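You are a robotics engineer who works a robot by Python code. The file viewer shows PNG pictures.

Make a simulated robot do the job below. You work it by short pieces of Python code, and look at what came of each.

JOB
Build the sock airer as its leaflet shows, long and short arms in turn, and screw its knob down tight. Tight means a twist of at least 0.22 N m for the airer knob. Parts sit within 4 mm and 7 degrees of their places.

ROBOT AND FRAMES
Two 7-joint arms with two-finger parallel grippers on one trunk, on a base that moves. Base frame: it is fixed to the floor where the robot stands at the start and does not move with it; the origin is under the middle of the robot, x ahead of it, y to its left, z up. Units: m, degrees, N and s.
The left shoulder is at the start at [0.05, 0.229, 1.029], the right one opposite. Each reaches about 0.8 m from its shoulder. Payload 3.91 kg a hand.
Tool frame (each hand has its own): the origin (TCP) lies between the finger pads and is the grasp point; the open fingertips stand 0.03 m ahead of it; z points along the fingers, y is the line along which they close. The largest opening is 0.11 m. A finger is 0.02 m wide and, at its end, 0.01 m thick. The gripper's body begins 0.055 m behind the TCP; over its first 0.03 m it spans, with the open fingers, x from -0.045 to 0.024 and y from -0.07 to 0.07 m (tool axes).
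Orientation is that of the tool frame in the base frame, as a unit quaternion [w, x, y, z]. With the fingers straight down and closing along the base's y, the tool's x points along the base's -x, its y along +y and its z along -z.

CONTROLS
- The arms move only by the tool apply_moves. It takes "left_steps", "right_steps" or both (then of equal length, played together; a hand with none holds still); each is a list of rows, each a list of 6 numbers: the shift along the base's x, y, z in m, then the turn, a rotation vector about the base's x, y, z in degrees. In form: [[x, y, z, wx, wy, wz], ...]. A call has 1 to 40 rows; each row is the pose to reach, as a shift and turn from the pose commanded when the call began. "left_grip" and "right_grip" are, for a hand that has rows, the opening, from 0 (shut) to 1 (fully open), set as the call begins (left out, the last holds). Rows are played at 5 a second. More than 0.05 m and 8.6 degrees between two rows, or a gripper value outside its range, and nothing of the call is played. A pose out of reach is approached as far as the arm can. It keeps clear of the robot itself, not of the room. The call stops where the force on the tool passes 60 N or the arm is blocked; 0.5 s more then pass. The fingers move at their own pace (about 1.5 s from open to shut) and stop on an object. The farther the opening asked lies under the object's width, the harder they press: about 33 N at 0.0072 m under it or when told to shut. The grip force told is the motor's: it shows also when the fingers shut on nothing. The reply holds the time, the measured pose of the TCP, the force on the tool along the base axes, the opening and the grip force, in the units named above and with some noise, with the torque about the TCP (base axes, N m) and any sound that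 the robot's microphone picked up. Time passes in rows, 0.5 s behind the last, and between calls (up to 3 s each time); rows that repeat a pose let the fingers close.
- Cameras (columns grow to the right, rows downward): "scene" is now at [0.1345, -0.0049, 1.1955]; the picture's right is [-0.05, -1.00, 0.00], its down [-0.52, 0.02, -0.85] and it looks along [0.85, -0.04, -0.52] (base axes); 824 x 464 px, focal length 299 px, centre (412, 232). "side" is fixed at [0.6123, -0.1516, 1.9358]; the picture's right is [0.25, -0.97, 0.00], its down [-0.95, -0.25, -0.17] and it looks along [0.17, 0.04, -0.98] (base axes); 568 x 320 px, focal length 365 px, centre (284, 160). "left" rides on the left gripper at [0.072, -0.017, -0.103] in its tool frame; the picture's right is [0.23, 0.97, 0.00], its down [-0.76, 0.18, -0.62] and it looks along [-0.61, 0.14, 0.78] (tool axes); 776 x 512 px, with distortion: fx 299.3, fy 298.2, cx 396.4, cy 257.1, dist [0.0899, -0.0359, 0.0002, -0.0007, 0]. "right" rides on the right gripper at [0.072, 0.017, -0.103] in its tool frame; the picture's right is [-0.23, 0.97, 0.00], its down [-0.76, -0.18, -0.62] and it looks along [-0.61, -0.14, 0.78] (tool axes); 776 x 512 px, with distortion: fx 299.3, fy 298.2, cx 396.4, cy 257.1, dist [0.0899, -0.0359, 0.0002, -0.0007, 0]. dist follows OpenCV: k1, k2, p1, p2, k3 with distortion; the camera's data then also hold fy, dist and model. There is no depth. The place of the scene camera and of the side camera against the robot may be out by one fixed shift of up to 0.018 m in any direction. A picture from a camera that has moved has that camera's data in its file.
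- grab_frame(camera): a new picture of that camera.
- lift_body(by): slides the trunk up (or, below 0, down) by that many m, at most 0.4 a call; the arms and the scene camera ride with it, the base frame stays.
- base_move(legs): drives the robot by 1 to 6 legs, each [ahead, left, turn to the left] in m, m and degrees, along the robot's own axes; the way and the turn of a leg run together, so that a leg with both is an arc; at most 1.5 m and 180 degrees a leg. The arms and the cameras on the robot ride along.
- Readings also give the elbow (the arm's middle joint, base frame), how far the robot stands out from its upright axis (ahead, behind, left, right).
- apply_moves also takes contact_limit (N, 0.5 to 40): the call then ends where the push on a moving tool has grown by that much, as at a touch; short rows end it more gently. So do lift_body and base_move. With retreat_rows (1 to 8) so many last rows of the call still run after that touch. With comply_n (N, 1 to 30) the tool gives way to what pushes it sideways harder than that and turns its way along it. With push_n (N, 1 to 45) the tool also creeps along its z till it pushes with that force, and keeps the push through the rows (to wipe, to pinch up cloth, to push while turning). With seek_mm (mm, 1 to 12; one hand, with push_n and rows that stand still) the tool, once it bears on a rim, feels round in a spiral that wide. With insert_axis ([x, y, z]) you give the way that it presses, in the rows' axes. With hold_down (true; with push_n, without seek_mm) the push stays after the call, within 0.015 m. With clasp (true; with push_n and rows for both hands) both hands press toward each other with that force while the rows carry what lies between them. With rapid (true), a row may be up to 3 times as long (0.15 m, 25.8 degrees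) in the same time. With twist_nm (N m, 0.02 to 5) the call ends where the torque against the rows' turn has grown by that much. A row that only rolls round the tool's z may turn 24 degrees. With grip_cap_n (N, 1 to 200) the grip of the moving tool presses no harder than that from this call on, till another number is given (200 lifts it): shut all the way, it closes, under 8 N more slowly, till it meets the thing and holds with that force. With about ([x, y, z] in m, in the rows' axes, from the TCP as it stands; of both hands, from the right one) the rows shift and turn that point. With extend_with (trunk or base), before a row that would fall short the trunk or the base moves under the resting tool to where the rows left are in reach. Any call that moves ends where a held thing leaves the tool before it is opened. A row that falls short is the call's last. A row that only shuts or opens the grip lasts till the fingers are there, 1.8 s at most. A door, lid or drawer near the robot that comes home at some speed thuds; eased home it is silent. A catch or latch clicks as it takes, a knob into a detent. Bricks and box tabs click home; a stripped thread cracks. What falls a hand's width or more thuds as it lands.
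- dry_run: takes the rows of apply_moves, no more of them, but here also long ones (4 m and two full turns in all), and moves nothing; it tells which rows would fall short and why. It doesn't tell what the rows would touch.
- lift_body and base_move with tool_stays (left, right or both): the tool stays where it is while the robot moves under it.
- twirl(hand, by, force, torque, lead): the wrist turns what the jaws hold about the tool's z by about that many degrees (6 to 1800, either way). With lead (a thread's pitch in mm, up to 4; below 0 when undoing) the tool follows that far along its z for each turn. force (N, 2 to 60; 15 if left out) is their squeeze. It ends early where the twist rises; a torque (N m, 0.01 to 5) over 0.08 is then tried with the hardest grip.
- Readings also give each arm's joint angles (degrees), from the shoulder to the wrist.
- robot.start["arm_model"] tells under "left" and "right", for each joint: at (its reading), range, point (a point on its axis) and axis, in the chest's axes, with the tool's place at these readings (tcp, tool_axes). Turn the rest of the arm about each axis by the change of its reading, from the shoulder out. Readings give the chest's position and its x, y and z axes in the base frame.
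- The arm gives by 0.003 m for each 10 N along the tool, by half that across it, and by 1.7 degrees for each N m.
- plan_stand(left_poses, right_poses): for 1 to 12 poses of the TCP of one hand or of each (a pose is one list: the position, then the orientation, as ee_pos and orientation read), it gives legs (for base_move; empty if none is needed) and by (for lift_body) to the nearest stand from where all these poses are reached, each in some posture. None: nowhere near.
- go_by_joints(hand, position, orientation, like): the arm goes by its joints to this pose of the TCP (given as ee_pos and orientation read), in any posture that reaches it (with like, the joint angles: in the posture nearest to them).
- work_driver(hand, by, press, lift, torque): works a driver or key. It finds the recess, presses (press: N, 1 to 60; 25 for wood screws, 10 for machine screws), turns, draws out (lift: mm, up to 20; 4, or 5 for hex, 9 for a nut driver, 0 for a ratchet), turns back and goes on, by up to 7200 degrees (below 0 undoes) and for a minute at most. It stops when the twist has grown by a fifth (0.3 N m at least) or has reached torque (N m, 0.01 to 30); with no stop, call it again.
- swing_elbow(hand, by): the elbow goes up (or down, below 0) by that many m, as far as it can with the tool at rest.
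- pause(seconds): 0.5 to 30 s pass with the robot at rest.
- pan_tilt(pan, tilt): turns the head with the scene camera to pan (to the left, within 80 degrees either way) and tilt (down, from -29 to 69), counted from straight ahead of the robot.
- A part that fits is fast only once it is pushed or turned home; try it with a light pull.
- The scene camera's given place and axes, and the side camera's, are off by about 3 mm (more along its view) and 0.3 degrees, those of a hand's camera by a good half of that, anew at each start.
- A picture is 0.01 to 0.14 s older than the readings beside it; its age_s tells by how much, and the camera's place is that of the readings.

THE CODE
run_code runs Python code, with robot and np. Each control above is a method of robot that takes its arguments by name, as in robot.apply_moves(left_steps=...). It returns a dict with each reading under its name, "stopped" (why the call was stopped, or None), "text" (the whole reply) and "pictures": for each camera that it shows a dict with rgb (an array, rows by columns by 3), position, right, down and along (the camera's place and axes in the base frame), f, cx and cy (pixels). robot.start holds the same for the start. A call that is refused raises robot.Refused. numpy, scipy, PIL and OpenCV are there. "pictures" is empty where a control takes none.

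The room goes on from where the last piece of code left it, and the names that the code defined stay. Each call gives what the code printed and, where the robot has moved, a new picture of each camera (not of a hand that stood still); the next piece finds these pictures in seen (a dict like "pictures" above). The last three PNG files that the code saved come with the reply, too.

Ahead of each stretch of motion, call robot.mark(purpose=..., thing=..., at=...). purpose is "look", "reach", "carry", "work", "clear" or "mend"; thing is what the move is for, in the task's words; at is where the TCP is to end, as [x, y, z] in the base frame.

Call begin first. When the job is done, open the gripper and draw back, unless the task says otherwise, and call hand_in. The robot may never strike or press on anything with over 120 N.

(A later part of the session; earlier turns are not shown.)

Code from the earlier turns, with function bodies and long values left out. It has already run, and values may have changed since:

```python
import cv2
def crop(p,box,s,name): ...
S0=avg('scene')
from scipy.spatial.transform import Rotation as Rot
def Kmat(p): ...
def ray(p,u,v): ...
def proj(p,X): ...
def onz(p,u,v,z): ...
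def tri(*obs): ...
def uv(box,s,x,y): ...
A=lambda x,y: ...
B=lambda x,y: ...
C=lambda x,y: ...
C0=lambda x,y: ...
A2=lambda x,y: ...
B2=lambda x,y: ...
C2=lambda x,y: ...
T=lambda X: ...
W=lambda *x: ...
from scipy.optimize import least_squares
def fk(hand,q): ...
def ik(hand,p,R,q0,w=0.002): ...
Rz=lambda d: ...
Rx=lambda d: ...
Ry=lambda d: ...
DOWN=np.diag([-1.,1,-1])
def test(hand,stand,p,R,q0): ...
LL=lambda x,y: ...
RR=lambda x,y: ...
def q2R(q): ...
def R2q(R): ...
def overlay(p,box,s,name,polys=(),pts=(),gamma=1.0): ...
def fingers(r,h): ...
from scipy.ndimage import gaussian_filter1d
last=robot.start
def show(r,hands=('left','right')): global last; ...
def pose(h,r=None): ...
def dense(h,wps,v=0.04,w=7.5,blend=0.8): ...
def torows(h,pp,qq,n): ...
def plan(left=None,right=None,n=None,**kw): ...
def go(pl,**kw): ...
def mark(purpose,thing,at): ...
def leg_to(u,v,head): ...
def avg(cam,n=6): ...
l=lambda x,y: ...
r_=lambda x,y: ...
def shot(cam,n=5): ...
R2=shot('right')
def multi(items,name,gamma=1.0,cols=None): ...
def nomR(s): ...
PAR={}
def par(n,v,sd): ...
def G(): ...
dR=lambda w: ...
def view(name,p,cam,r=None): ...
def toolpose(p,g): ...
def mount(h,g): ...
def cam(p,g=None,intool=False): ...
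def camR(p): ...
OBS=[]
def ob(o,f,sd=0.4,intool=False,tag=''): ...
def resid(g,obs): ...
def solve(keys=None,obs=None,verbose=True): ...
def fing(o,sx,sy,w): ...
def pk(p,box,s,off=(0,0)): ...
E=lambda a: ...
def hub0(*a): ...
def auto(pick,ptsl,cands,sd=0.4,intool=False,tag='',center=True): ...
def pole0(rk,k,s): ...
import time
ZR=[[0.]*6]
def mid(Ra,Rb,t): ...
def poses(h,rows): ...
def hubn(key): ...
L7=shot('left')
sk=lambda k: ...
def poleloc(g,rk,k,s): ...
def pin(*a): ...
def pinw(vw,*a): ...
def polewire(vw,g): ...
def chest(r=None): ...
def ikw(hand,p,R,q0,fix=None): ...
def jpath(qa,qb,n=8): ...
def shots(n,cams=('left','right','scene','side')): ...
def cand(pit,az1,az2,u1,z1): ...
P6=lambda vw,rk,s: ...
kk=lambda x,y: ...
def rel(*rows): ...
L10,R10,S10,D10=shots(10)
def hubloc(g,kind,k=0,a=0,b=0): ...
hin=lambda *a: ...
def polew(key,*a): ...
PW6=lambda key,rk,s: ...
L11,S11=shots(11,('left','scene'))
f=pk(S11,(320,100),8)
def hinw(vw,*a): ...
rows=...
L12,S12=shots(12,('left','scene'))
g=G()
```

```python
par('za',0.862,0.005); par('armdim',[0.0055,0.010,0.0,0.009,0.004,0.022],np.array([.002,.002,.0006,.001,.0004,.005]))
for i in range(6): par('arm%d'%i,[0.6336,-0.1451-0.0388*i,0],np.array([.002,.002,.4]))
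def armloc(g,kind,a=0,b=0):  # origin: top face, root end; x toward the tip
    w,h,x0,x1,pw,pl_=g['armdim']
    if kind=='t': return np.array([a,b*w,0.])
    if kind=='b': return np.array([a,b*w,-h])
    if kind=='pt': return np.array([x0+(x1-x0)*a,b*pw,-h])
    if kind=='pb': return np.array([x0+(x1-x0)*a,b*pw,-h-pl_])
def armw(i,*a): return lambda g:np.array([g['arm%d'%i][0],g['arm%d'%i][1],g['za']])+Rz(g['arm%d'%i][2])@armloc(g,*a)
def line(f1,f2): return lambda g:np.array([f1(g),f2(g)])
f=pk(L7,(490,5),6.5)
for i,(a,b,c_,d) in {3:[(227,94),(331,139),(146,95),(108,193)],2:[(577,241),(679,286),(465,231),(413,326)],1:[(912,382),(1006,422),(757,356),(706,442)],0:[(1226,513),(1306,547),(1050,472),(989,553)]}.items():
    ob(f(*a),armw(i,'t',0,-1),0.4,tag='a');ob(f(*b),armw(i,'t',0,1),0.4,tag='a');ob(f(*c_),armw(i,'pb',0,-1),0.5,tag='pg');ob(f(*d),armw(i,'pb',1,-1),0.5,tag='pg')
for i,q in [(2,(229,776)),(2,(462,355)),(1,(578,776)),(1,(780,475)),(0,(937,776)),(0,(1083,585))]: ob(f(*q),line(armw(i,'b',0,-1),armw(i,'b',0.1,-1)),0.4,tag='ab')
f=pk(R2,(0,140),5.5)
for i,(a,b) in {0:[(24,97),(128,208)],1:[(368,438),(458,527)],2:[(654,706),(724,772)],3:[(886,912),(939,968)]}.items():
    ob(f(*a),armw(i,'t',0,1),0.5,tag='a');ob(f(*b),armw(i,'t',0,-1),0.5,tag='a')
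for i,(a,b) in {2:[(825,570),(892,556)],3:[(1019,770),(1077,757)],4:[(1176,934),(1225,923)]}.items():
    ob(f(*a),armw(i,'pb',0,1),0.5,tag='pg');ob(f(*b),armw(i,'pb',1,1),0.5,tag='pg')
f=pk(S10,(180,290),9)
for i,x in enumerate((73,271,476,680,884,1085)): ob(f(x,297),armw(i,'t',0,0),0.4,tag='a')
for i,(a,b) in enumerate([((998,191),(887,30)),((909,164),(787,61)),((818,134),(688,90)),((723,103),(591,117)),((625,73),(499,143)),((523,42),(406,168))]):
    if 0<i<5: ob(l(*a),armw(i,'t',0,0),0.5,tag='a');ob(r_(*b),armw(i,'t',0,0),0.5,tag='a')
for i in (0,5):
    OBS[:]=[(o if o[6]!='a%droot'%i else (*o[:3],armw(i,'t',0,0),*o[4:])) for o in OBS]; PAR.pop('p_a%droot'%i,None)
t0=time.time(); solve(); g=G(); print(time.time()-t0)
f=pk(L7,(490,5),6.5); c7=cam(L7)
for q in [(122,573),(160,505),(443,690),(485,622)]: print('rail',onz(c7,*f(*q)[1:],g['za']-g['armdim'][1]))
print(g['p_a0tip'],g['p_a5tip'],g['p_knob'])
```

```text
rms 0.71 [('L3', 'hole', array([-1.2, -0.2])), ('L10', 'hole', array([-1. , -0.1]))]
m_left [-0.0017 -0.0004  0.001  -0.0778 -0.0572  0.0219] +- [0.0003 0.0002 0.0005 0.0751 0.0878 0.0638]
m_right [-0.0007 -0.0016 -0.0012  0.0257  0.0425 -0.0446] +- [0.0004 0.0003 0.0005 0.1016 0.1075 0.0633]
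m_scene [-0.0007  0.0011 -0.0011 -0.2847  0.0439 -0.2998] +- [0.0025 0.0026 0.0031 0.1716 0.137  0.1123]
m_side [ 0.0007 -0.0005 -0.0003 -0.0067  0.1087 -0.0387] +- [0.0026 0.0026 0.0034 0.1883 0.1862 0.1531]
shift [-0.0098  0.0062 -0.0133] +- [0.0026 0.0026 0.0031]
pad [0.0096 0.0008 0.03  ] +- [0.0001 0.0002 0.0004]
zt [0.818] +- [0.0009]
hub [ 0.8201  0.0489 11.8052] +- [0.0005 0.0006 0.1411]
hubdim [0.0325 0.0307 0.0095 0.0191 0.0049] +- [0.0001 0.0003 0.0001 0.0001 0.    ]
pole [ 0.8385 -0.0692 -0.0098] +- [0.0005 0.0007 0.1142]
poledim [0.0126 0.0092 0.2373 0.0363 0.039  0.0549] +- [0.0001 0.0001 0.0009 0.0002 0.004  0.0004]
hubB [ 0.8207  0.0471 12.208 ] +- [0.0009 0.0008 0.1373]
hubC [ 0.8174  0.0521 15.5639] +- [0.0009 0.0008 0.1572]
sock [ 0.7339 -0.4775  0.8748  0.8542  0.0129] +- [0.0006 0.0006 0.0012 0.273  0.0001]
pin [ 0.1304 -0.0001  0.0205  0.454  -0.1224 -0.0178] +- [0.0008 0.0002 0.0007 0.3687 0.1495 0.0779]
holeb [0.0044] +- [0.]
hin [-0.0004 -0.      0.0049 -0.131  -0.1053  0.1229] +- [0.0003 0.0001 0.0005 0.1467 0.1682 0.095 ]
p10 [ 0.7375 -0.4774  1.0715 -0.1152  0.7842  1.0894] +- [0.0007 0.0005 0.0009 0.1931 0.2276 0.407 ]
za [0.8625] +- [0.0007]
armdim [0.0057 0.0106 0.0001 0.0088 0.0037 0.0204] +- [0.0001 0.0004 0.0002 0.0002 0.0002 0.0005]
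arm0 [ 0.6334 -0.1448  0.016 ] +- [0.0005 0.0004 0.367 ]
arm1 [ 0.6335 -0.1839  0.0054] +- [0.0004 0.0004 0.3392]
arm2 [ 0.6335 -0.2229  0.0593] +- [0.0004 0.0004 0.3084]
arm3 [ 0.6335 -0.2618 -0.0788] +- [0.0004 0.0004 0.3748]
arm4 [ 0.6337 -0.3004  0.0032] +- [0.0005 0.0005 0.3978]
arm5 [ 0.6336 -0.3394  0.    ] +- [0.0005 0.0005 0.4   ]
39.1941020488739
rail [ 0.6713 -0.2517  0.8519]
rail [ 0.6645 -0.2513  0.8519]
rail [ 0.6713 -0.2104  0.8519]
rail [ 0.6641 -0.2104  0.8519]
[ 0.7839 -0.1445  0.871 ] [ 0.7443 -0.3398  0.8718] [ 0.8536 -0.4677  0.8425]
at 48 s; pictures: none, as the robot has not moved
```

```python
RK=Rx(-20)@Rz(90)@DOWN
kp=np.array([0.8536,-0.4677,0.8365])-0.024*RK[:,2]
p0,R0_=pose('left')
wps=[(p0+[0,0,0.06],R0_,0.025),([0.76,-0.39,1.16],Rz(25)@DOWN),([0.81,-0.35,1.04],Rx(-12)@Rz(62)@DOWN),(kp-0.09*RK[:,2]+[-0.01,0.02,0],RK),(kp-0.045*RK[:,2],RK,0.025)]
pl=plan(left=wps); d=robot.dry_run(**pl); print(len(pl['left_steps']),d['text'])
def handpts():
    out=[]
    for x in (-0.045,0.028):
        for y in np.linspace(-0.08,0.08,9):
            for z in (-0.055,-0.085,-0.12): out.append([x,y,z])
    for x in (0.055,0.08,0.11):
        for y in (-0.045,0.005):
            for z in (-0.085,-0.14): out.append([x,y,z])
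    for a in range(0,360,45):
        for z in (-0.15,-0.19,-0.23): out.append([0.045*np.cos(np.radians(a)),0.045*np.sin(np.radians(a)),z])
    return np.array(out)
HP=handpts()
def clear_hub(P):
    r=np.linalg.norm(P[:,:2]-[0.738,-0.479],axis=1)
    return min(np.hypot(np.maximum(r-0.033,0),np.maximum(np.maximum(P[:,2]-1.127,1.07-P[:,2]),0)).min(),np.hypot(np.maximum(r-0.025,0),np.maximum(P[:,2]-1.07,0)).min())
def clear_shelf(P): return np.hypot(np.maximum(0.952-P[:,0],0),np.maximum(1.02-P[:,2],0)).min()
q=np.array(last['left_joint angles']); c,Rc=chest()
for p,R in poses('left',pl['left_steps'])+[(kp,RK)]:
    q,e,el=ikw('left',p,R,q,(2,-100)); wr_=p-0.19*R[:,2]
    fa=np.array([wr_+(el-wr_)*t for t in np.linspace(0,1,15)])
    print(p.round(3),q,'hand',round(clear_hub(p+HP@R.T),3),'shelf',round(clear_shelf(p+HP@R.T),3),'forearm',round(clear_hub(fa)-0.035,3))
```

```text
21 every row is in reach
[ 0.738 -0.48   1.109] [ 108.   24. -100.   97.  -74.   86. -108.] hand 0.037 shelf 0.166 forearm 0.137
[ 0.738 -0.48   1.119] [ 109.   24. -100.   97.  -73.   86. -108.] hand 0.047 shelf 0.166 forearm 0.147
[ 0.738 -0.479  1.139] [ 112.   24. -100.   96.  -70.   88. -109.] hand 0.067 shelf 0.166 forearm 0.167
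[ 0.74  -0.474  1.157] [ 114.   24. -100.   95.  -68.   89. -109.] hand 0.085 shelf 0.163 forearm 0.185
[ 0.744 -0.456  1.164] [ 115.   27. -100.   95.  -68.   90. -106.] hand 0.092 shelf 0.152 forearm 0.192
[ 0.75  -0.431  1.163] [ 114.   31. -100.   96.  -69.   91. -102.] hand 0.091 shelf 0.138 forearm 0.192
[ 0.757 -0.406  1.159] [ 113.   34. -100.   96.  -70.   91.  -98.] hand 0.087 shelf 0.124 forearm 0.191
[ 0.765 -0.389  1.147] [ 111.   37. -100.   96.  -72.   91.  -94.] hand 0.076 shelf 0.109 forearm 0.185
[ 0.774 -0.379  1.127] [ 108.   39. -100.   95.  -73.   88.  -90.] hand 0.065 shelf 0.094 forearm 0.172
[ 0.783 -0.371  1.104] [ 105.   40. -100.   94.  -74.   85.  -85.] hand 0.062 shelf 0.08 forearm 0.16
[ 0.792 -0.364  1.083] [ 102.   42. -100.   92.  -75.   82.  -81.] hand 0.055 shelf 0.068 forearm 0.151
[ 0.801 -0.358  1.06 ] [  99.   43. -100.   91.  -76.   79.  -78.] hand 0.037 shelf 0.058 forearm 0.146
[ 0.81  -0.357  1.038] [  96.   42. -100.   89.  -77.   76.  -73.] hand 0.022 shelf 0.049 forearm 0.139
[ 0.819 -0.366  1.014] [  93.   41. -100.   86.  -77.   72.  -68.] hand 0.019 shelf 0.041 forearm 0.128
[ 0.827 -0.38   0.99 ] [  90.   38. -100.   82.  -76.   69.  -63.] hand 0.03 shelf 0.035 forearm 0.116
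[ 0.836 -0.395  0.967] [  86.   35. -100.   79.  -76.   66.  -58.] hand 0.047 shelf 0.031 forearm 0.107
[ 0.843 -0.41   0.944] [  84.   33. -100.   75.  -76.   63.  -54.] hand 0.043 shelf 0.028 forearm 0.101
[ 0.848 -0.424  0.925] [  81.   29. -100.   71.  -76.   61.  -53.] hand 0.031 shelf 0.024 forearm 0.095
[ 0.852 -0.437  0.91 ] [  80.   27. -100.   68.  -77.   60.  -54.] hand 0.023 shelf 0.02 forearm 0.087
[ 0.853 -0.443  0.903] [  79.   25. -100.   66.  -77.   60.  -54.] hand 0.02 shelf 0.019 forearm 0.083
[ 0.854 -0.444  0.901] [  79.   25. -100.   66.  -77.   60.  -54.] hand 0.02 shelf 0.018 forearm 0.083
[ 0.854 -0.459  0.859] [  74.   20. -100.   60.  -78.   57.  -56.] hand 0.013 shelf 0.043 forearm 0.071
at 48 s; pictures: scene, side
```

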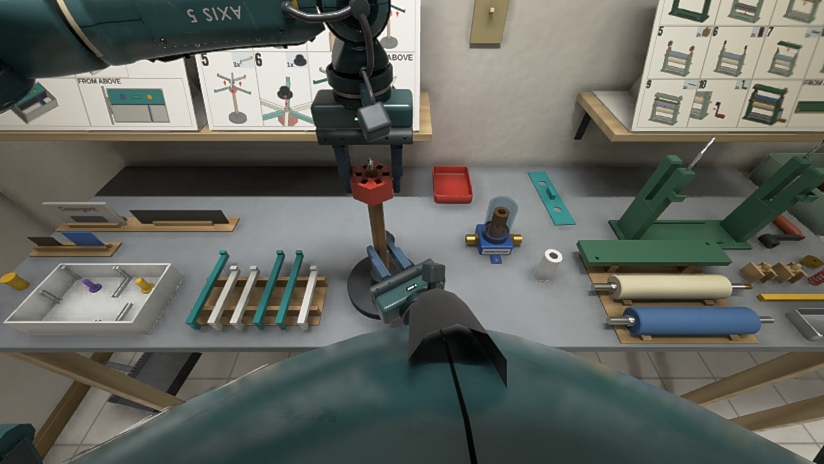

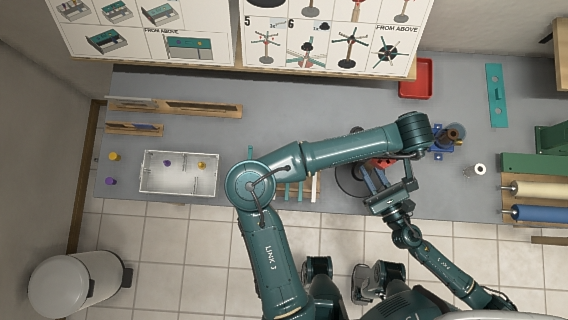

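```python
mark('clear','airer hub',p0+[0,0,0.06])
go(dict(left_steps=ZR),left_grip=0.64)
p0,R0_=pose('left')
wps=[(p0+[0,0,0.062],R0_,0.025),([0.76,-0.38,1.16],Rz(30)@DOWN),([0.812,-0.335,1.04],Rx(-12)@Rz(70)@DOWN),(kp-0.09*RK[:,2]+[-0.008,0.02,0],RK),(kp-0.045*RK[:,2],RK,0.02)]
pl=plan(left=wps); print(min(clear_hub(p+HP@R.T) for p,R in poses('left',pl['left_steps'])[:-5]))
mark('reach','airer knob',kp)
go(pl)
L13,R13,S13=shots(13,('left','right','scene'))
X=proj(cam(L13),G()['p_knob'])[0].astype(int); bx=(X[0]-70,X[1]-65,X[0]+70,X[1]+65); print(bx)
multi([(L13,bx,8)],'a.png',0.6)
```

```text
t 48.6 stopped: None
  left T [ 0.7384 -0.4795  1.1067] x [-1.    -0.02   0.008] z [-0.008 -0.001 -1.   ] F [-0.3  0.3 -0.3] M [-0.01  0.03  0.03] w 0.0706 0.1 q [102.2, 25.1, -93.5, 97.4, -78.4, 90.3, -106.4]
  right T [ 0.7181 -0.4879  0.9411] x [-0.     0.001  1.   ] z [ 0.862  0.508 -0.   ] F [-0.8  0.1  0.1] M [ 0.04  0.04 -0.02] w 0.0242 33.1 q [2.9, 13.0, -51.6, 105.2, -64.0, -23.2, -107.1]
   left_mean force : [0.0, 0.32, 0.17]
   right_mean force : [0.53, 0.52, -0.1]
   left joints allow a turn about the tool's z of : [60.0, -300.0]
0.03293411532102615
t 53.3 stopped: None
  left T [ 0.8531 -0.4444  0.9013] x [-0.001 -0.94   0.34 ] z [ 0.003 -0.34  -0.94 ] F [ 0.  -0.5 -0.6] M [-0.02  0.    0.  ] w 0.0706 0.0 q [78.2, 25.0, -98.7, 66.1, -78.0, 60.2, -53.6]
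  right T [ 0.7181 -0.488   0.9411] x [ 0. -0.  1.] z [0.86 0.51 0.  ] F [ 0.2 -0.4 -0.6] M [ 0.1  -0.01  0.02] w 0.0242 33.5 q [2.9, 13.0, -51.6, 105.2, -63.9, -23.3, -107.1]
   left joints allow a turn about the tool's z of : [110.0, -230.0]
left cam in tool [ 0.071  -0.0167 -0.1032] [[0.2278, 0.9737, 0.0006], [-0.7616, 0.1786, -0.6229], [-0.6066, 0.1415, 0.7823]]
right cam in tool [ 0.072   0.0163 -0.1019] [[-0.2256, 0.9742, -0.0005], [-0.762, -0.1768, -0.623], [-0.607, -0.1401, 0.7822]]
(np.int64(327), np.int64(108), np.int64(467), np.int64(238))
at 53 s; pictures: scene, right, left, side, a.png
```

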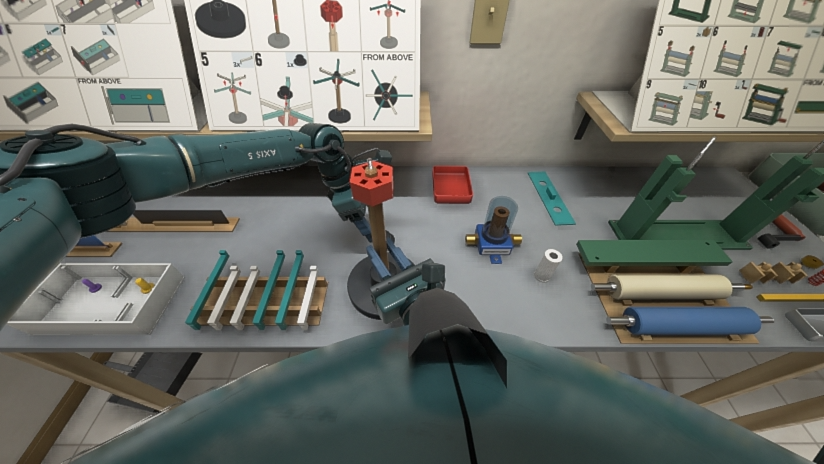

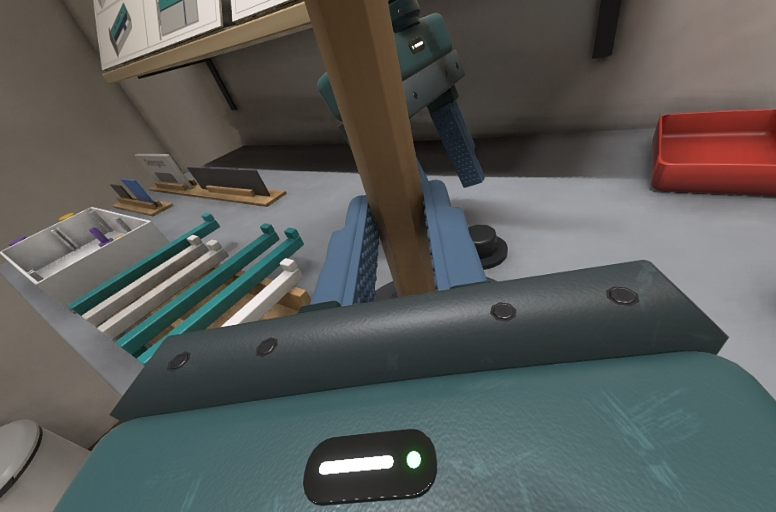

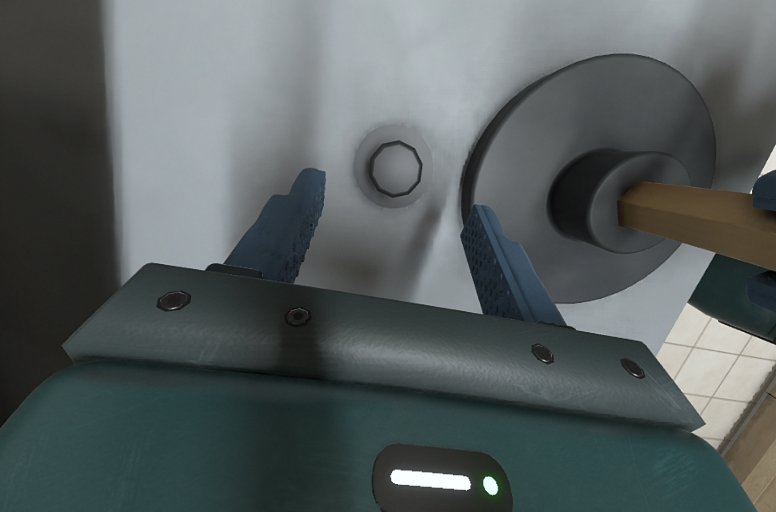

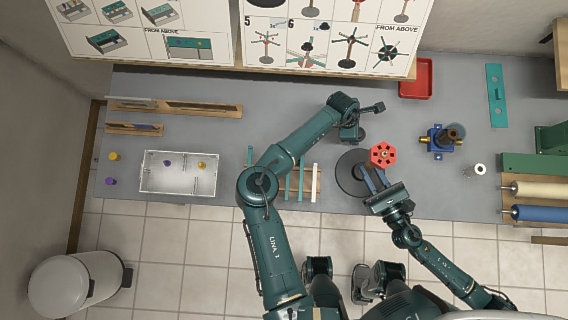

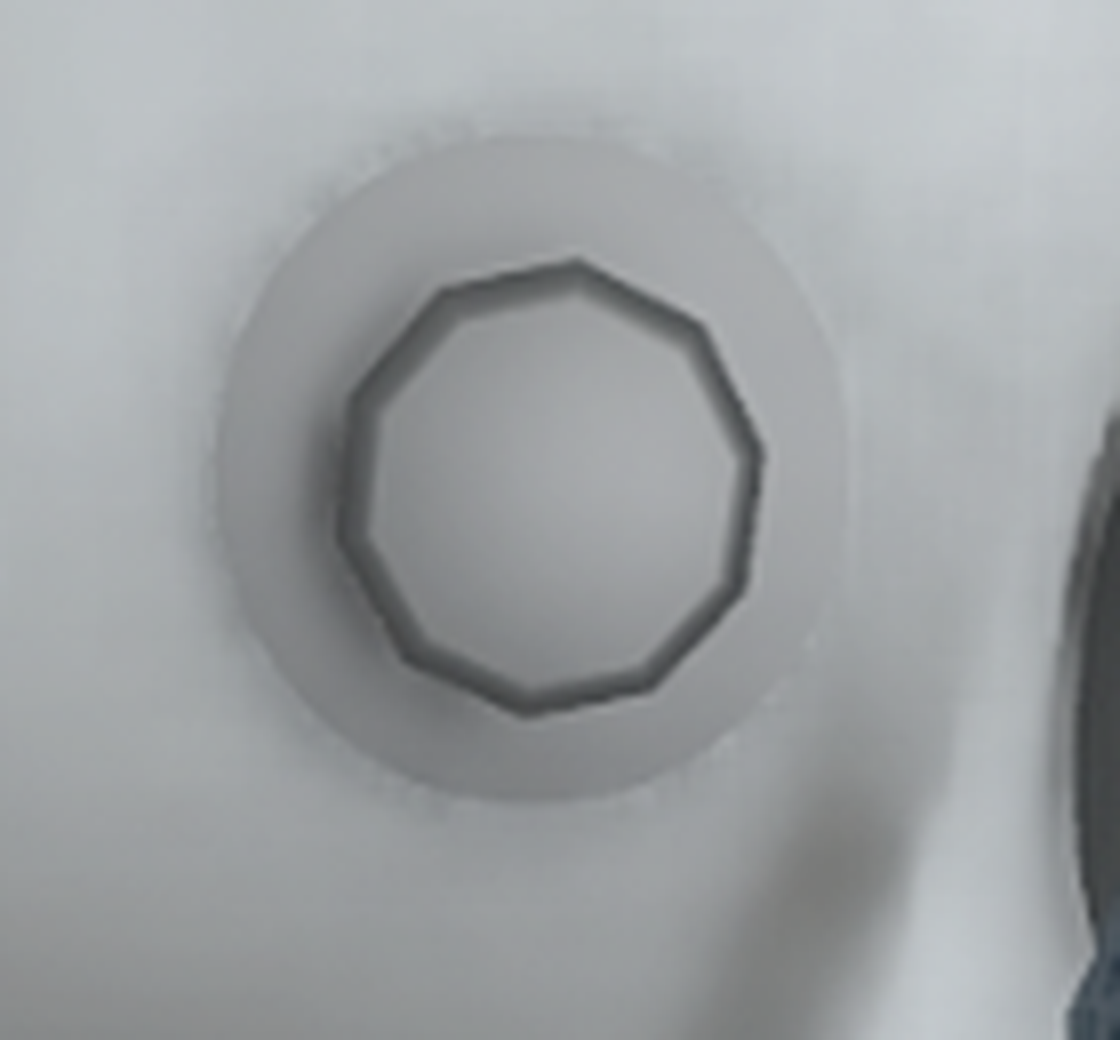

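```python
f=pk(L13,(327,108),8); c13=cam(L13)
vs=np.array([onz(c13,*f(*q)[1:],0.841) for q in [(579,256),(704,322),(768,455),(746,595),(655,692),(524,720),(403,662),(336,541),(347,399),(440,290)]])
kc=vs.mean(0); print(kc,np.linalg.norm(vs-kc,axis=1),np.degrees(np.arctan2((vs-kc)[:,1],(vs-kc)[:,0]))%36)
fl=np.array([onz(c13,*f(*q)[1:],0.8225) for q in [(535,133),(848,470),(535,802),(217,470)]]); print(fl.mean(0),np.linalg.norm(fl-fl.mean(0),axis=1))
circ=lambda c_,r,z:np.array([[c_[0],c_[1],z]+r*E(a) for a in range(0,361,10)])
wire=[circ(kc,0.025,0.818),circ(kc,0.025,0.8225),circ(kc,0.0145,0.841)]
overlay(cam(R13),(455,210,525,280),10,'a.png',wire,gamma=0.6); overlay(cam(L7),(180,170,255,240),10,'b.png',wire,gamma=0.6); overlay(cam(S0),(485,177,515,200),24,'c.png',wire,gamma=0.6)
```

```text
[ 0.8554 -0.4693  0.841 ] [0.0161 0.0159 0.0159 0.0159 0.0158 0.0159 0.0158 0.0158 0.0158 0.0158] [23.2707 23.5941 22.6222 22.7283 23.6045 22.9952 22.8139 23.1226 23.6202 23.6569]
[ 0.8554 -0.4699  0.8225] [0.0245 0.025  0.0256 0.0249]
at 53 s; pictures: a.png, b.png, c.png
```

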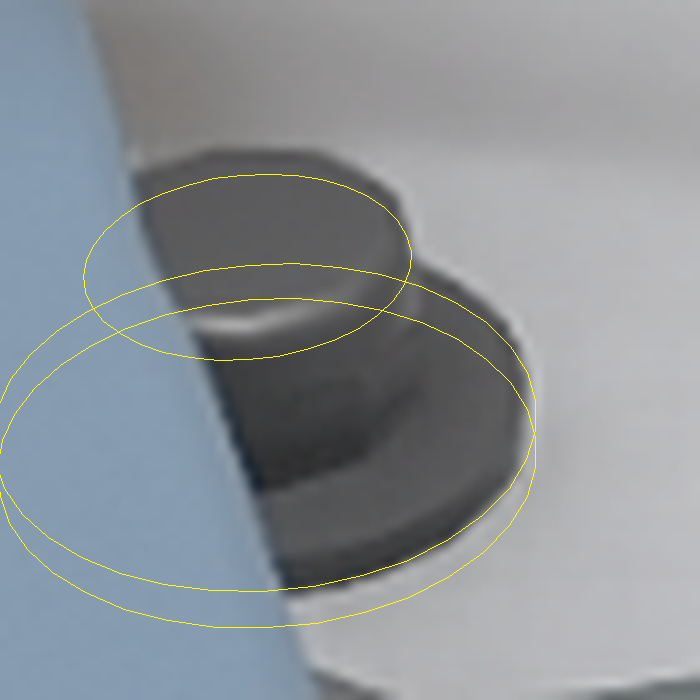

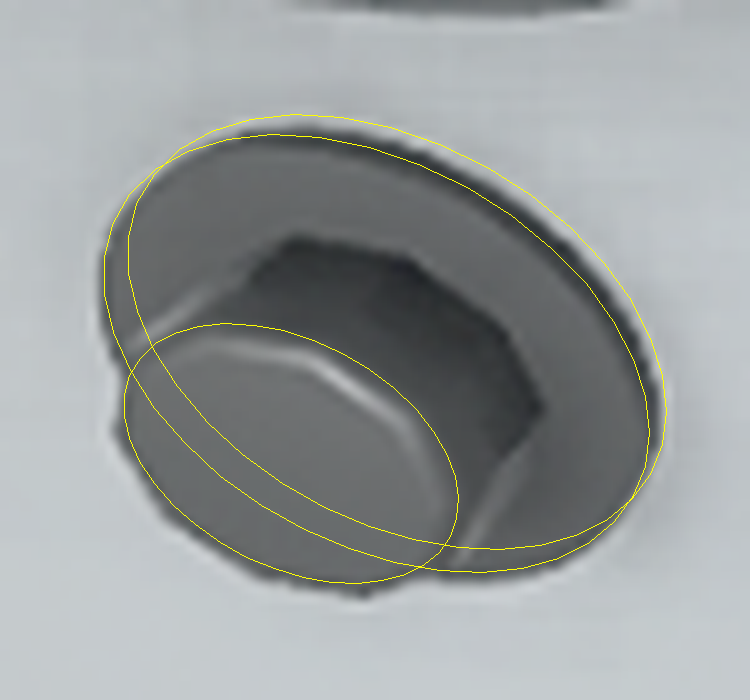

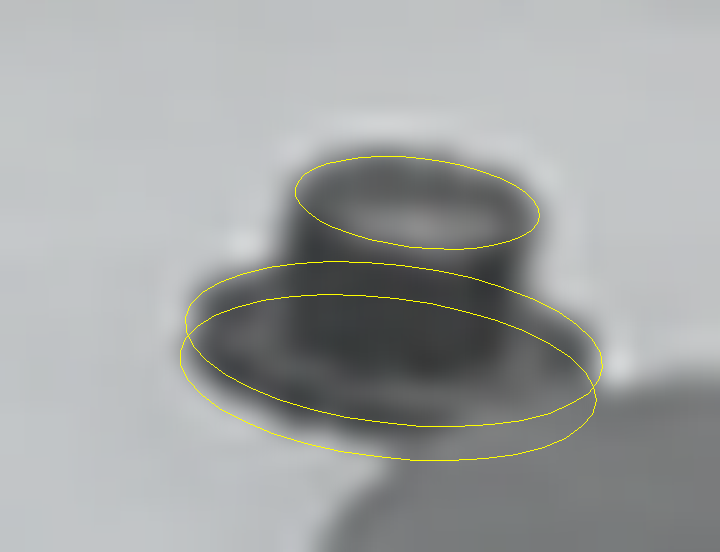

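```python
RK=Rz(5.2)@Rx(-20)@Rz(90)@DOWN
kp=np.array([0.8553,-0.4692,0.8385])-0.024*RK[:,2]
mark('reach','airer knob',kp)
go(plan(left=[(kp,RK,0.011)]),left_grip=0.42)
go(dict(left_steps=ZR),left_grip=0)
assert 0.026<last['left_width']<0.033
p0,R0_=pose('left'); kd=p0+[-0.010,0.265,0]
mark('carry','airer knob',kd)
go(plan(left=[(p0+[0,0.004,0.016],R0_,0.01),(p0+[-0.003,0.05,0.026],R0_,0.025),(kd+[0,-0.03,0.024],R0_,0.035),(kd+[0,0,0.006],R0_,0.018)]))
if last['stopped'] is None:
    go(dict(left_steps=rel(*[[0,0,-z] for z in np.arange(0.002,0.0125,0.002)])),contact_limit=2)
```

```text
t 55.3 stopped: None
  left T [ 0.8545 -0.4609  0.8586] x [ 0.088 -0.934  0.346] z [ 0.027 -0.345 -0.938] F [-0.6  0.1  0.4] M [ 0.02 -0.01  0.  ] w 0.0468 0.1 q [73.9, 21.0, -99.7, 61.2, -79.8, 55.3, -49.4]
  right T [ 0.7181 -0.488   0.9411] x [0.001 0.002 1.   ] z [ 0.861  0.508 -0.002] F [-0.8  0.9 -0.6] M [0.06 0.03 0.02] w 0.0242 33.5 q [2.9, 13.0, -51.6, 105.2, -63.9, -23.3, -107.1]
   left joints allow a turn about the tool's z of : [120.0, -230.0]
t 56.1 stopped: None
  left T [ 0.8545 -0.4609  0.8587] x [ 0.089 -0.934  0.347] z [ 0.027 -0.346 -0.938] F [ 0.5  0.  -0.4] M [-0.02  0.02 -0.02] w 0.031 33.8 q [73.9, 21.0, -99.6, 61.2, -79.8, 55.3, -49.4]
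  right T [ 0.7181 -0.488   0.9411] x [-0.     0.001  1.   ] z [ 0.86   0.511 -0.001] F [-0.4  0.6  0.6] M [ 0.02 -0.01  0.03] w 0.0242 33.2 q [2.9, 13.0, -51.6, 105.2, -63.9, -23.3, -107.1]
   left_mean force : [0.0, -0.2, 0.07]
   right_mean force : [-0.37, 0.58, -0.85]
   left joints allow a turn about the tool's z of : [120.0, -230.0]
t 59.4 stopped: None
  left T [ 0.8458 -0.1945  0.8655] x [ 0.087 -0.934  0.345] z [ 0.028 -0.344 -0.938] F [ 0.9  0.9 -0.7] M [-0.02  0.04  0.  ] w 0.031 32.9 q [71.4, 46.7, -94.3, 56.0, -68.9, 64.3, -83.3]
  right T [ 0.7181 -0.488   0.9411] x [0.001 0.003 1.   ] z [ 0.861  0.509 -0.002] F [ 0.   0.1 -0.8] M [0.05 0.01 0.05] w 0.0242 33.0 q [3.0, 13.1, -51.7, 105.3, -63.6, -23.4, -107.3]
   left joints allow a turn about the tool's z of : [90.0, -270.0]
t 60.9 stopped: stopped in row 5 (left hand): the force on the tool changed by as much as was asked; the commanded pose now lies on the row's line, as far along as the tool got
  left T [ 0.8453 -0.1935  0.8601] x [ 0.089 -0.934  0.347] z [ 0.027 -0.346 -0.938] F [-0.2 -0.3  1. ] M [0.   0.02 0.01] w 0.031 33.0 q [70.6, 46.1, -94.2, 55.0, -68.8, 64.0, -83.9]
  right T [ 0.7181 -0.488   0.9411] x [-0.     0.003  1.   ] z [ 0.859  0.512 -0.001] F [-0.9  1.  -0.4] M [ 0.11  0.03 -0.03] w 0.0242 33.2 q [3.0, 13.1, -51.7, 105.3, -63.6, -23.4, -107.3]
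   left joints allow a turn about the tool's z of : [90.0, -260.0]
   stopped in row 5 (left hand) : the force on the tool changed by as much as was asked; the commanded pose now lies on the row's line, as far along as the tool got
at 61 s; pictures: scene, right, left, side
```

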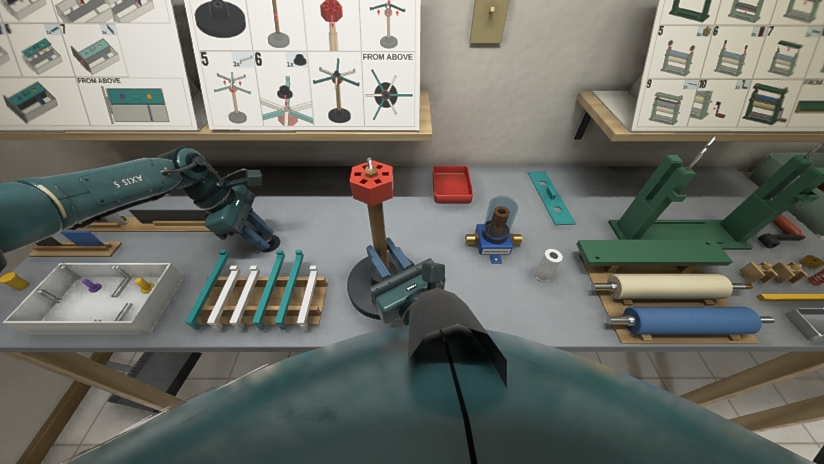

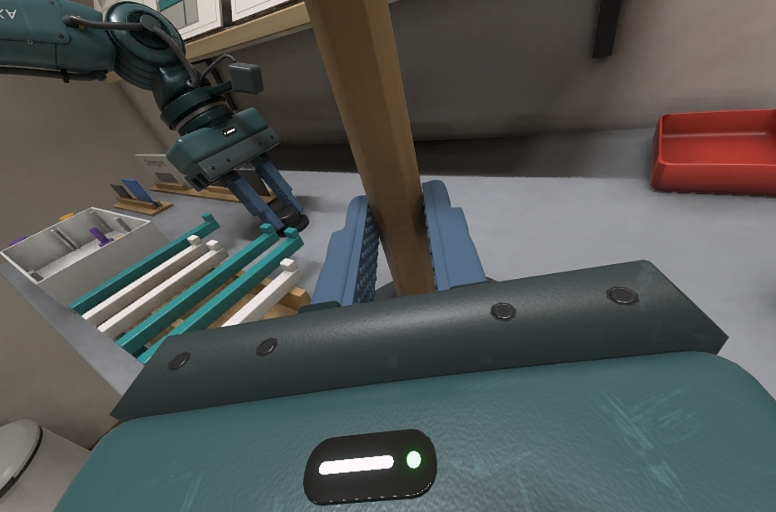

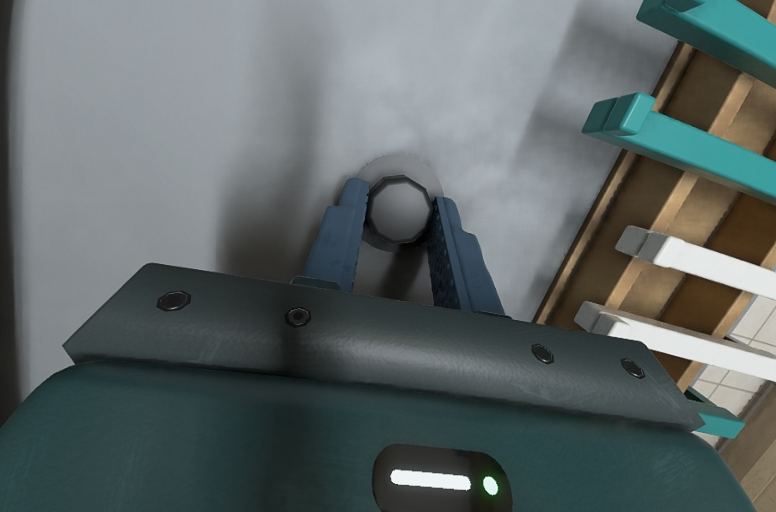

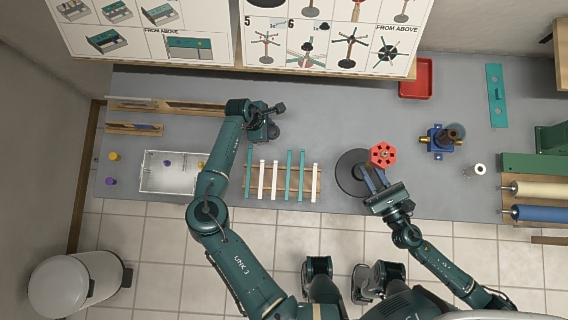

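```python
KNOB_AT=pose('left')[0]+0.024*pose('left')[1][:,2]; print(KNOB_AT)
mark('clear','airer knob',pose('left')[0]+[0,0.01,0.05])
go(dict(left_steps=ZR),left_grip=0.40)
g=G(); p0,R0_=pose('left')
def gp(i): return np.array([g['arm%d'%i][0]+0.0185,g['arm%d'%i][1],0.8855])
mark('reach','long arm',gp(4))
pl=plan(left=[(p0+[0,0.008,0.045],R0_,0.02),([0.79,-0.21,0.96],Rx(-10)@Rz(65)@DOWN),(gp(4)+[0.005,0.005,0.06],DOWN),(gp(4)+[0,0,0.03],DOWN,0.018)])
print(robot.dry_run(**pl)['text']); go(pl)
L14,=shots(14,('left',))
def armwire(fn):
    return [np.array([fn('t',0.05,-1),fn('t',0,-1),fn('t',0,1),fn('t',0.05,1)]),np.array([fn('b',0.05,-1),fn('b',0,-1),fn('b',0,1)]),np.array([fn('pt',0,-1),fn('pb',0,-1),fn('pb',0,1),fn('pt',0,1)])]
g=G(); overlay(cam(L14),(290,90,510,230),6,'a.png',sum([armwire(lambda *a:armw(i,*a)(g)) for i in (3,4,5)],[]))
```

```text
[ 0.846  -0.2018  0.8376]
t 61.5 stopped: None
  left T [ 0.8452 -0.1934  0.8601] x [ 0.089 -0.934  0.347] z [ 0.027 -0.346 -0.938] F [ 0.1 -0.3  0.1] M [-0.05 -0.02  0.  ] w 0.0443 0.2 q [70.6, 46.1, -94.1, 55.0, -68.8, 63.9, -83.9]
  right T [ 0.7181 -0.488   0.9411] x [-0.     0.001  1.   ] z [ 0.86   0.511 -0.001] F [ 0.2  0.9 -1.1] M [ 0.08 -0.01  0.  ] w 0.0242 33.0 q [3.0, 13.1, -51.7, 105.3, -63.6, -23.4, -107.3]
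   left_mean force : [-0.03, 0.3, 0.0]
   right_mean force : [-0.34, 0.62, -0.25]
   left joints allow a turn about the tool's z of : [90.0, -260.0]
every row is in reach
t 66.0 stopped: None
  left T [ 0.653  -0.3031  0.9115] x [-1.     0.002 -0.002] z [ 0.002  0.002 -1.   ] F [ 0.5  0.4 -0.1] M [0.01 0.03 0.02] w 0.0443 0.0 q [80.1, 60.2, -104.5, 122.1, -107.1, 73.4, -114.8]
  right T [ 0.7181 -0.488   0.9411] x [0.001 0.002 1.   ] z [ 0.861  0.508 -0.002] F [-1.2  0.7 -0.7] M [0.07 0.04 0.03] w 0.0242 33.2 q [3.1, 13.1, -51.8, 105.4, -63.3, -23.5, -107.5]
   left joints allow a turn about the tool's z of : [60.0, -290.0]
left cam in tool [ 0.0743 -0.0167 -0.105 ] [[0.2268, 0.9739, 0.0006], [-0.7628, 0.178, -0.6217], [-0.6056, 0.1405, 0.7833]]
at 66 s; pictures: scene, right, left, side, a.png
```

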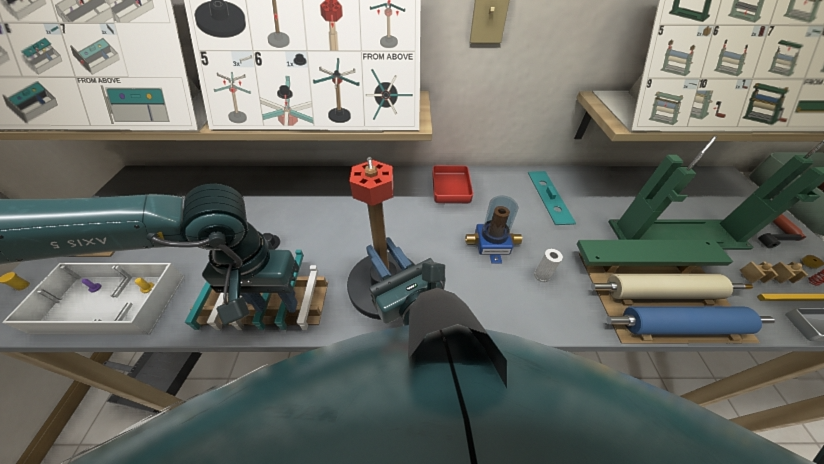

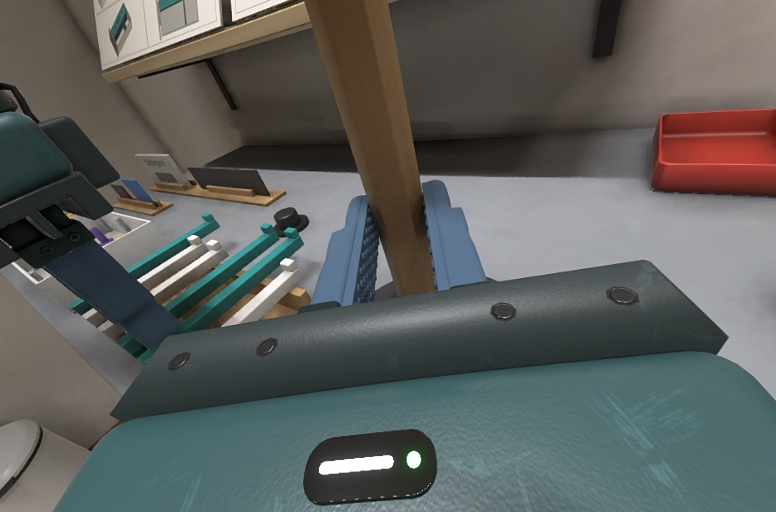

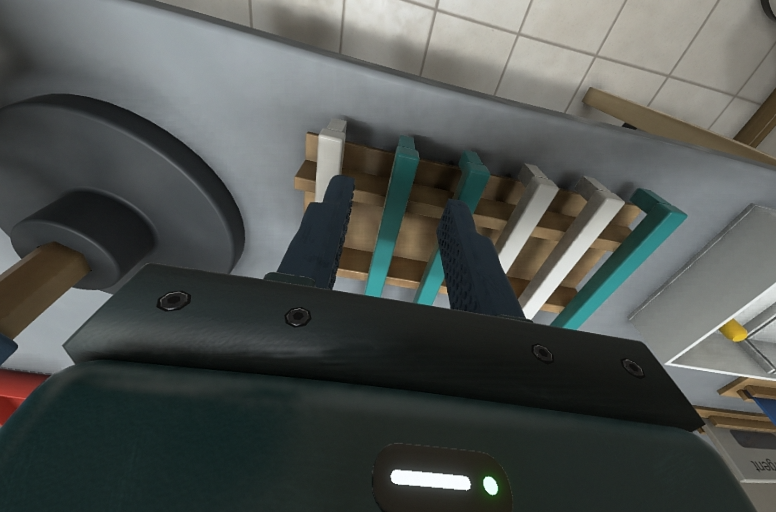

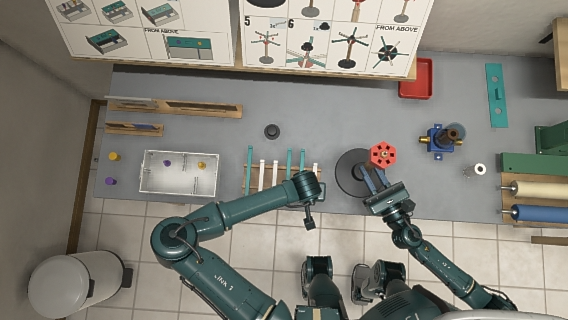

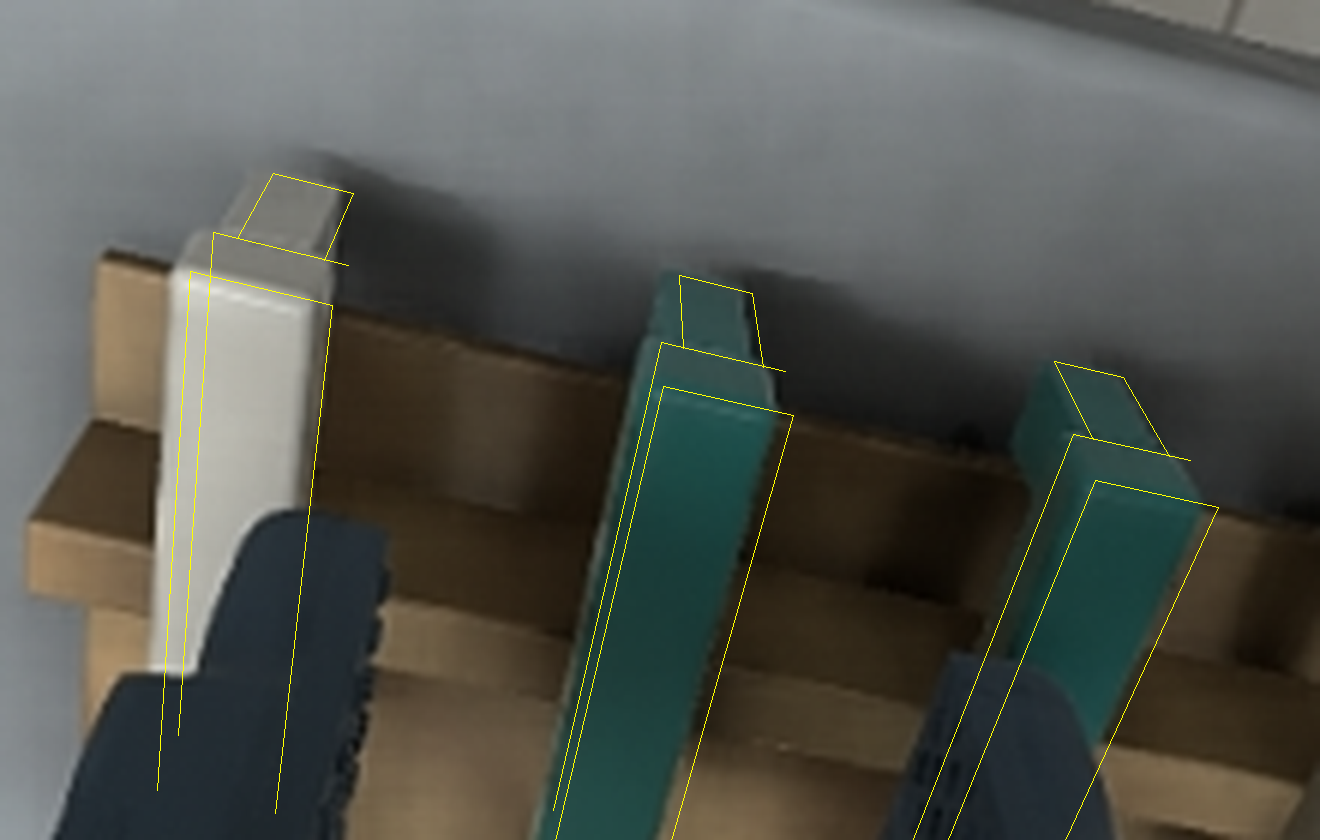

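```python
from scipy.ndimage import map_coordinates, gaussian_filter
def rays(c,UV):
    if 'dist' in c: xy=cv2.undistortPointsIter(np.array(UV,float).reshape(-1,1,2),Kmat(c),np.array(c['dist'],float),None,None,(3,50,1e-9))[:,0]
    else: xy=(np.array(UV)-[c['cx'],c['cy']])/c['f']
    d=np.c_[xy,np.ones(len(xy))]; return d/np.linalg.norm(d,axis=1)[:,None]
def box_hit(o,X,lo,hi):
    d=X-o; d=np.where(np.abs(d)<1e-9,1e-9,d); t1=(np.array(lo)-o)/d; t2=(np.array(hi)-o)/d
    a=np.minimum(t1,t2).max(1); b=np.maximum(t1,t2).min(1); return (a<b)&(a<0.985)&(b>0)
def hand_occ(Xt,w,o,extra=()):
    m=np.zeros(len(Xt),bool); w=w/2
    bs=[([-.012,w-.001,-.06],[.012,w+.016,.031]),([-.012,-w-.016,-.06],[.012,-w+.001,.031]),([-.013,w,-.06],[.013,w+.022,.002]),([-.013,-w-.022,-.06],[.013,-w,.002]),([-.05,-.08,-.09],[.026,.08,-.053])]+list(extra)
    for lo,hi in bs: m|=box_hit(o,Xt,lo,hi)
    return m
def fit_edges(p,segf,keys,intool=False,searches=(5,3,1.8,1.5),occ=None,thr=3.0,sd=1.0,chan=None):
    im=255*(p['rgb']/255.)**0.7
    im=im if chan is None else chan(im)
    for sr in searches:
        g=G(); c=cam(p,g,intool); S=np.array(segf(g)); idx=[];UV=[]
        for j,(a,b) in enumerate(S):
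            e=proj(c,[a,b]); n=int(np.linalg.norm(e[1]-e[0])/2)
            if n<2: continue
            n=min(n,20); t=np.linspace(0,1,n+3)[1:-1,None]; X=a+(b-a)*t; x=proj(c,X); tg=proj(c,X+(b-a)*0.01)-x; tg/=np.linalg.norm(tg,axis=1)[:,None]; nr=np.c_[-tg[:,1],tg[:,0]]
            ok=(x[:,0]>6)&(x[:,0]<im.shape[1]-7)&(x[:,1]>6)&(x[:,1]<im.shape[0]-7)
            if occ is not None: ok&=~occ(X,g)
            s=np.arange(-sr-.5,sr+.501,0.1)
            for xx,nn,tt in zip(x[ok],nr[ok],tg[ok]):
                pr=0
                for o in (-0.7,0,0.7):
                    q=xx+nn*s[:,None]+tt*o; pr=pr+np.array([map_coordinates(im[...,k],[q[:,1],q[:,0]],order=1) for k in range(im.shape[2])]).T/3
                gr=gaussian_filter1d(np.linalg.norm(pr[10:]-pr[:-10],axis=1),3); k=int(np.argmax(gr))
                if 0<k<len(gr)-1 and gr[k]>thr: idx.append(j);UV.append(xx+nn*s[k+5])
        idx=np.array(idx); D=rays(c,UV)
        x0=np.concatenate([(PAR[k][0]-PAR[k][1])/PAR[k][2] for k in keys])
        def setx(x):
            i=0
            for k in keys: n=len(PAR[k][0]); PAR[k][0]=PAR[k][1]+x[i:i+n]*PAR[k][2]; i+=n
        def res(x):
            setx(x); g=G(); c=cam(p,g,intool); S=(np.array(segf(g))-c['position'])@c['R']; N=np.cross(S[:,0],S[:,1]); N/=np.linalg.norm(N,axis=1)[:,None]
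            return (N[idx]*D).sum(1)*p['f']
        sc=max(0.35,sr/4)
        def f(x):
            r=res(x); return np.r_[np.sign(r)*sc*np.sqrt(np.log1p((r/sc)**2))/sd,x]
        s_=least_squares(f,x0,max_nfev=20); r=res(s_.x)
    print('edges',len(r),'med',np.median(np.abs(r)).round(2),'inl',(np.abs(r)<0.8).mean().round(2),{k:PAR[k][0] for k in keys})
def armsegs(fn,o,L=0.09):
    # o: camera place; choose the silhouette and face edges that it sees
    S=[]; ex=fn('t',1,0)-fn('t',0,0); ey=fn('t',0,1)-fn('t',0,0); ey/=np.linalg.norm(ey); y=(o-fn('t',0,0))@ey; x=(o-fn('t',0,0))@ex
    for s in (-1,1):
        if s*y>0.0057:
            S.append((fn('b',0.012,s),fn('b',L,s)))
            if s*y>0.035: S.append((fn('t',0,s),fn('t',L,s)))
        else: S.append((fn('t',0,s),fn('t',L,s)))
    S.append((fn('t',0,-1),fn('t',0,1)))
    if x<-0.02:
        S.append((fn('pb',0,-1),fn('pb',0,1))); s=-1 if y>0 else 1; S.append((fn('pt',0,s),fn('pb',0,s)))
    return S
def tool_occ(p,extra=()):
    def f(X,g):
        pt,Rt=toolpose(p,g); return hand_occ((X-pt)@Rt,p['r'][p['cam']+'_width'],mount(p['cam'],g)[0],extra)
    return f
def locate_on_rack(p,ids,name='a.png'):
    PAR['v_'+p['name']][2][:]=[.003,.003,.003,.15,.15,.15]; o=cam(p)['position']
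    sf=lambda g:sum([armsegs(lambda *a:armw(i,*a)(g),o) for i in ids],[])
    fit_edges(p,sf,['v_'+p['name']],occ=tool_occ(p)); g=G()
    overlay(cam(p),(200,70,700,340),2.8,name,[np.array(s) for s in sf(g)])
    pt,Rt=toolpose(p,g); print('tool',pt,np.degrees(Rot.from_matrix(Rt@DOWN).as_rotvec())); return pt,Rt
pt,Rt=locate_on_rack(L14,range(6)); print(gp(4)-pt)
```

```text
edges 351 med 0.14 inl 0.98 {'v_L14': array([ 0.0005,  0.0013, -0.0004,  0.0402,  0.0054,  0.0427])}
tool [ 0.6524 -0.3018  0.9122] [ 0.1199 -0.0991 -0.0809]
[-0.0002  0.0014 -0.0267]
at 66 s; pictures: a.png
```

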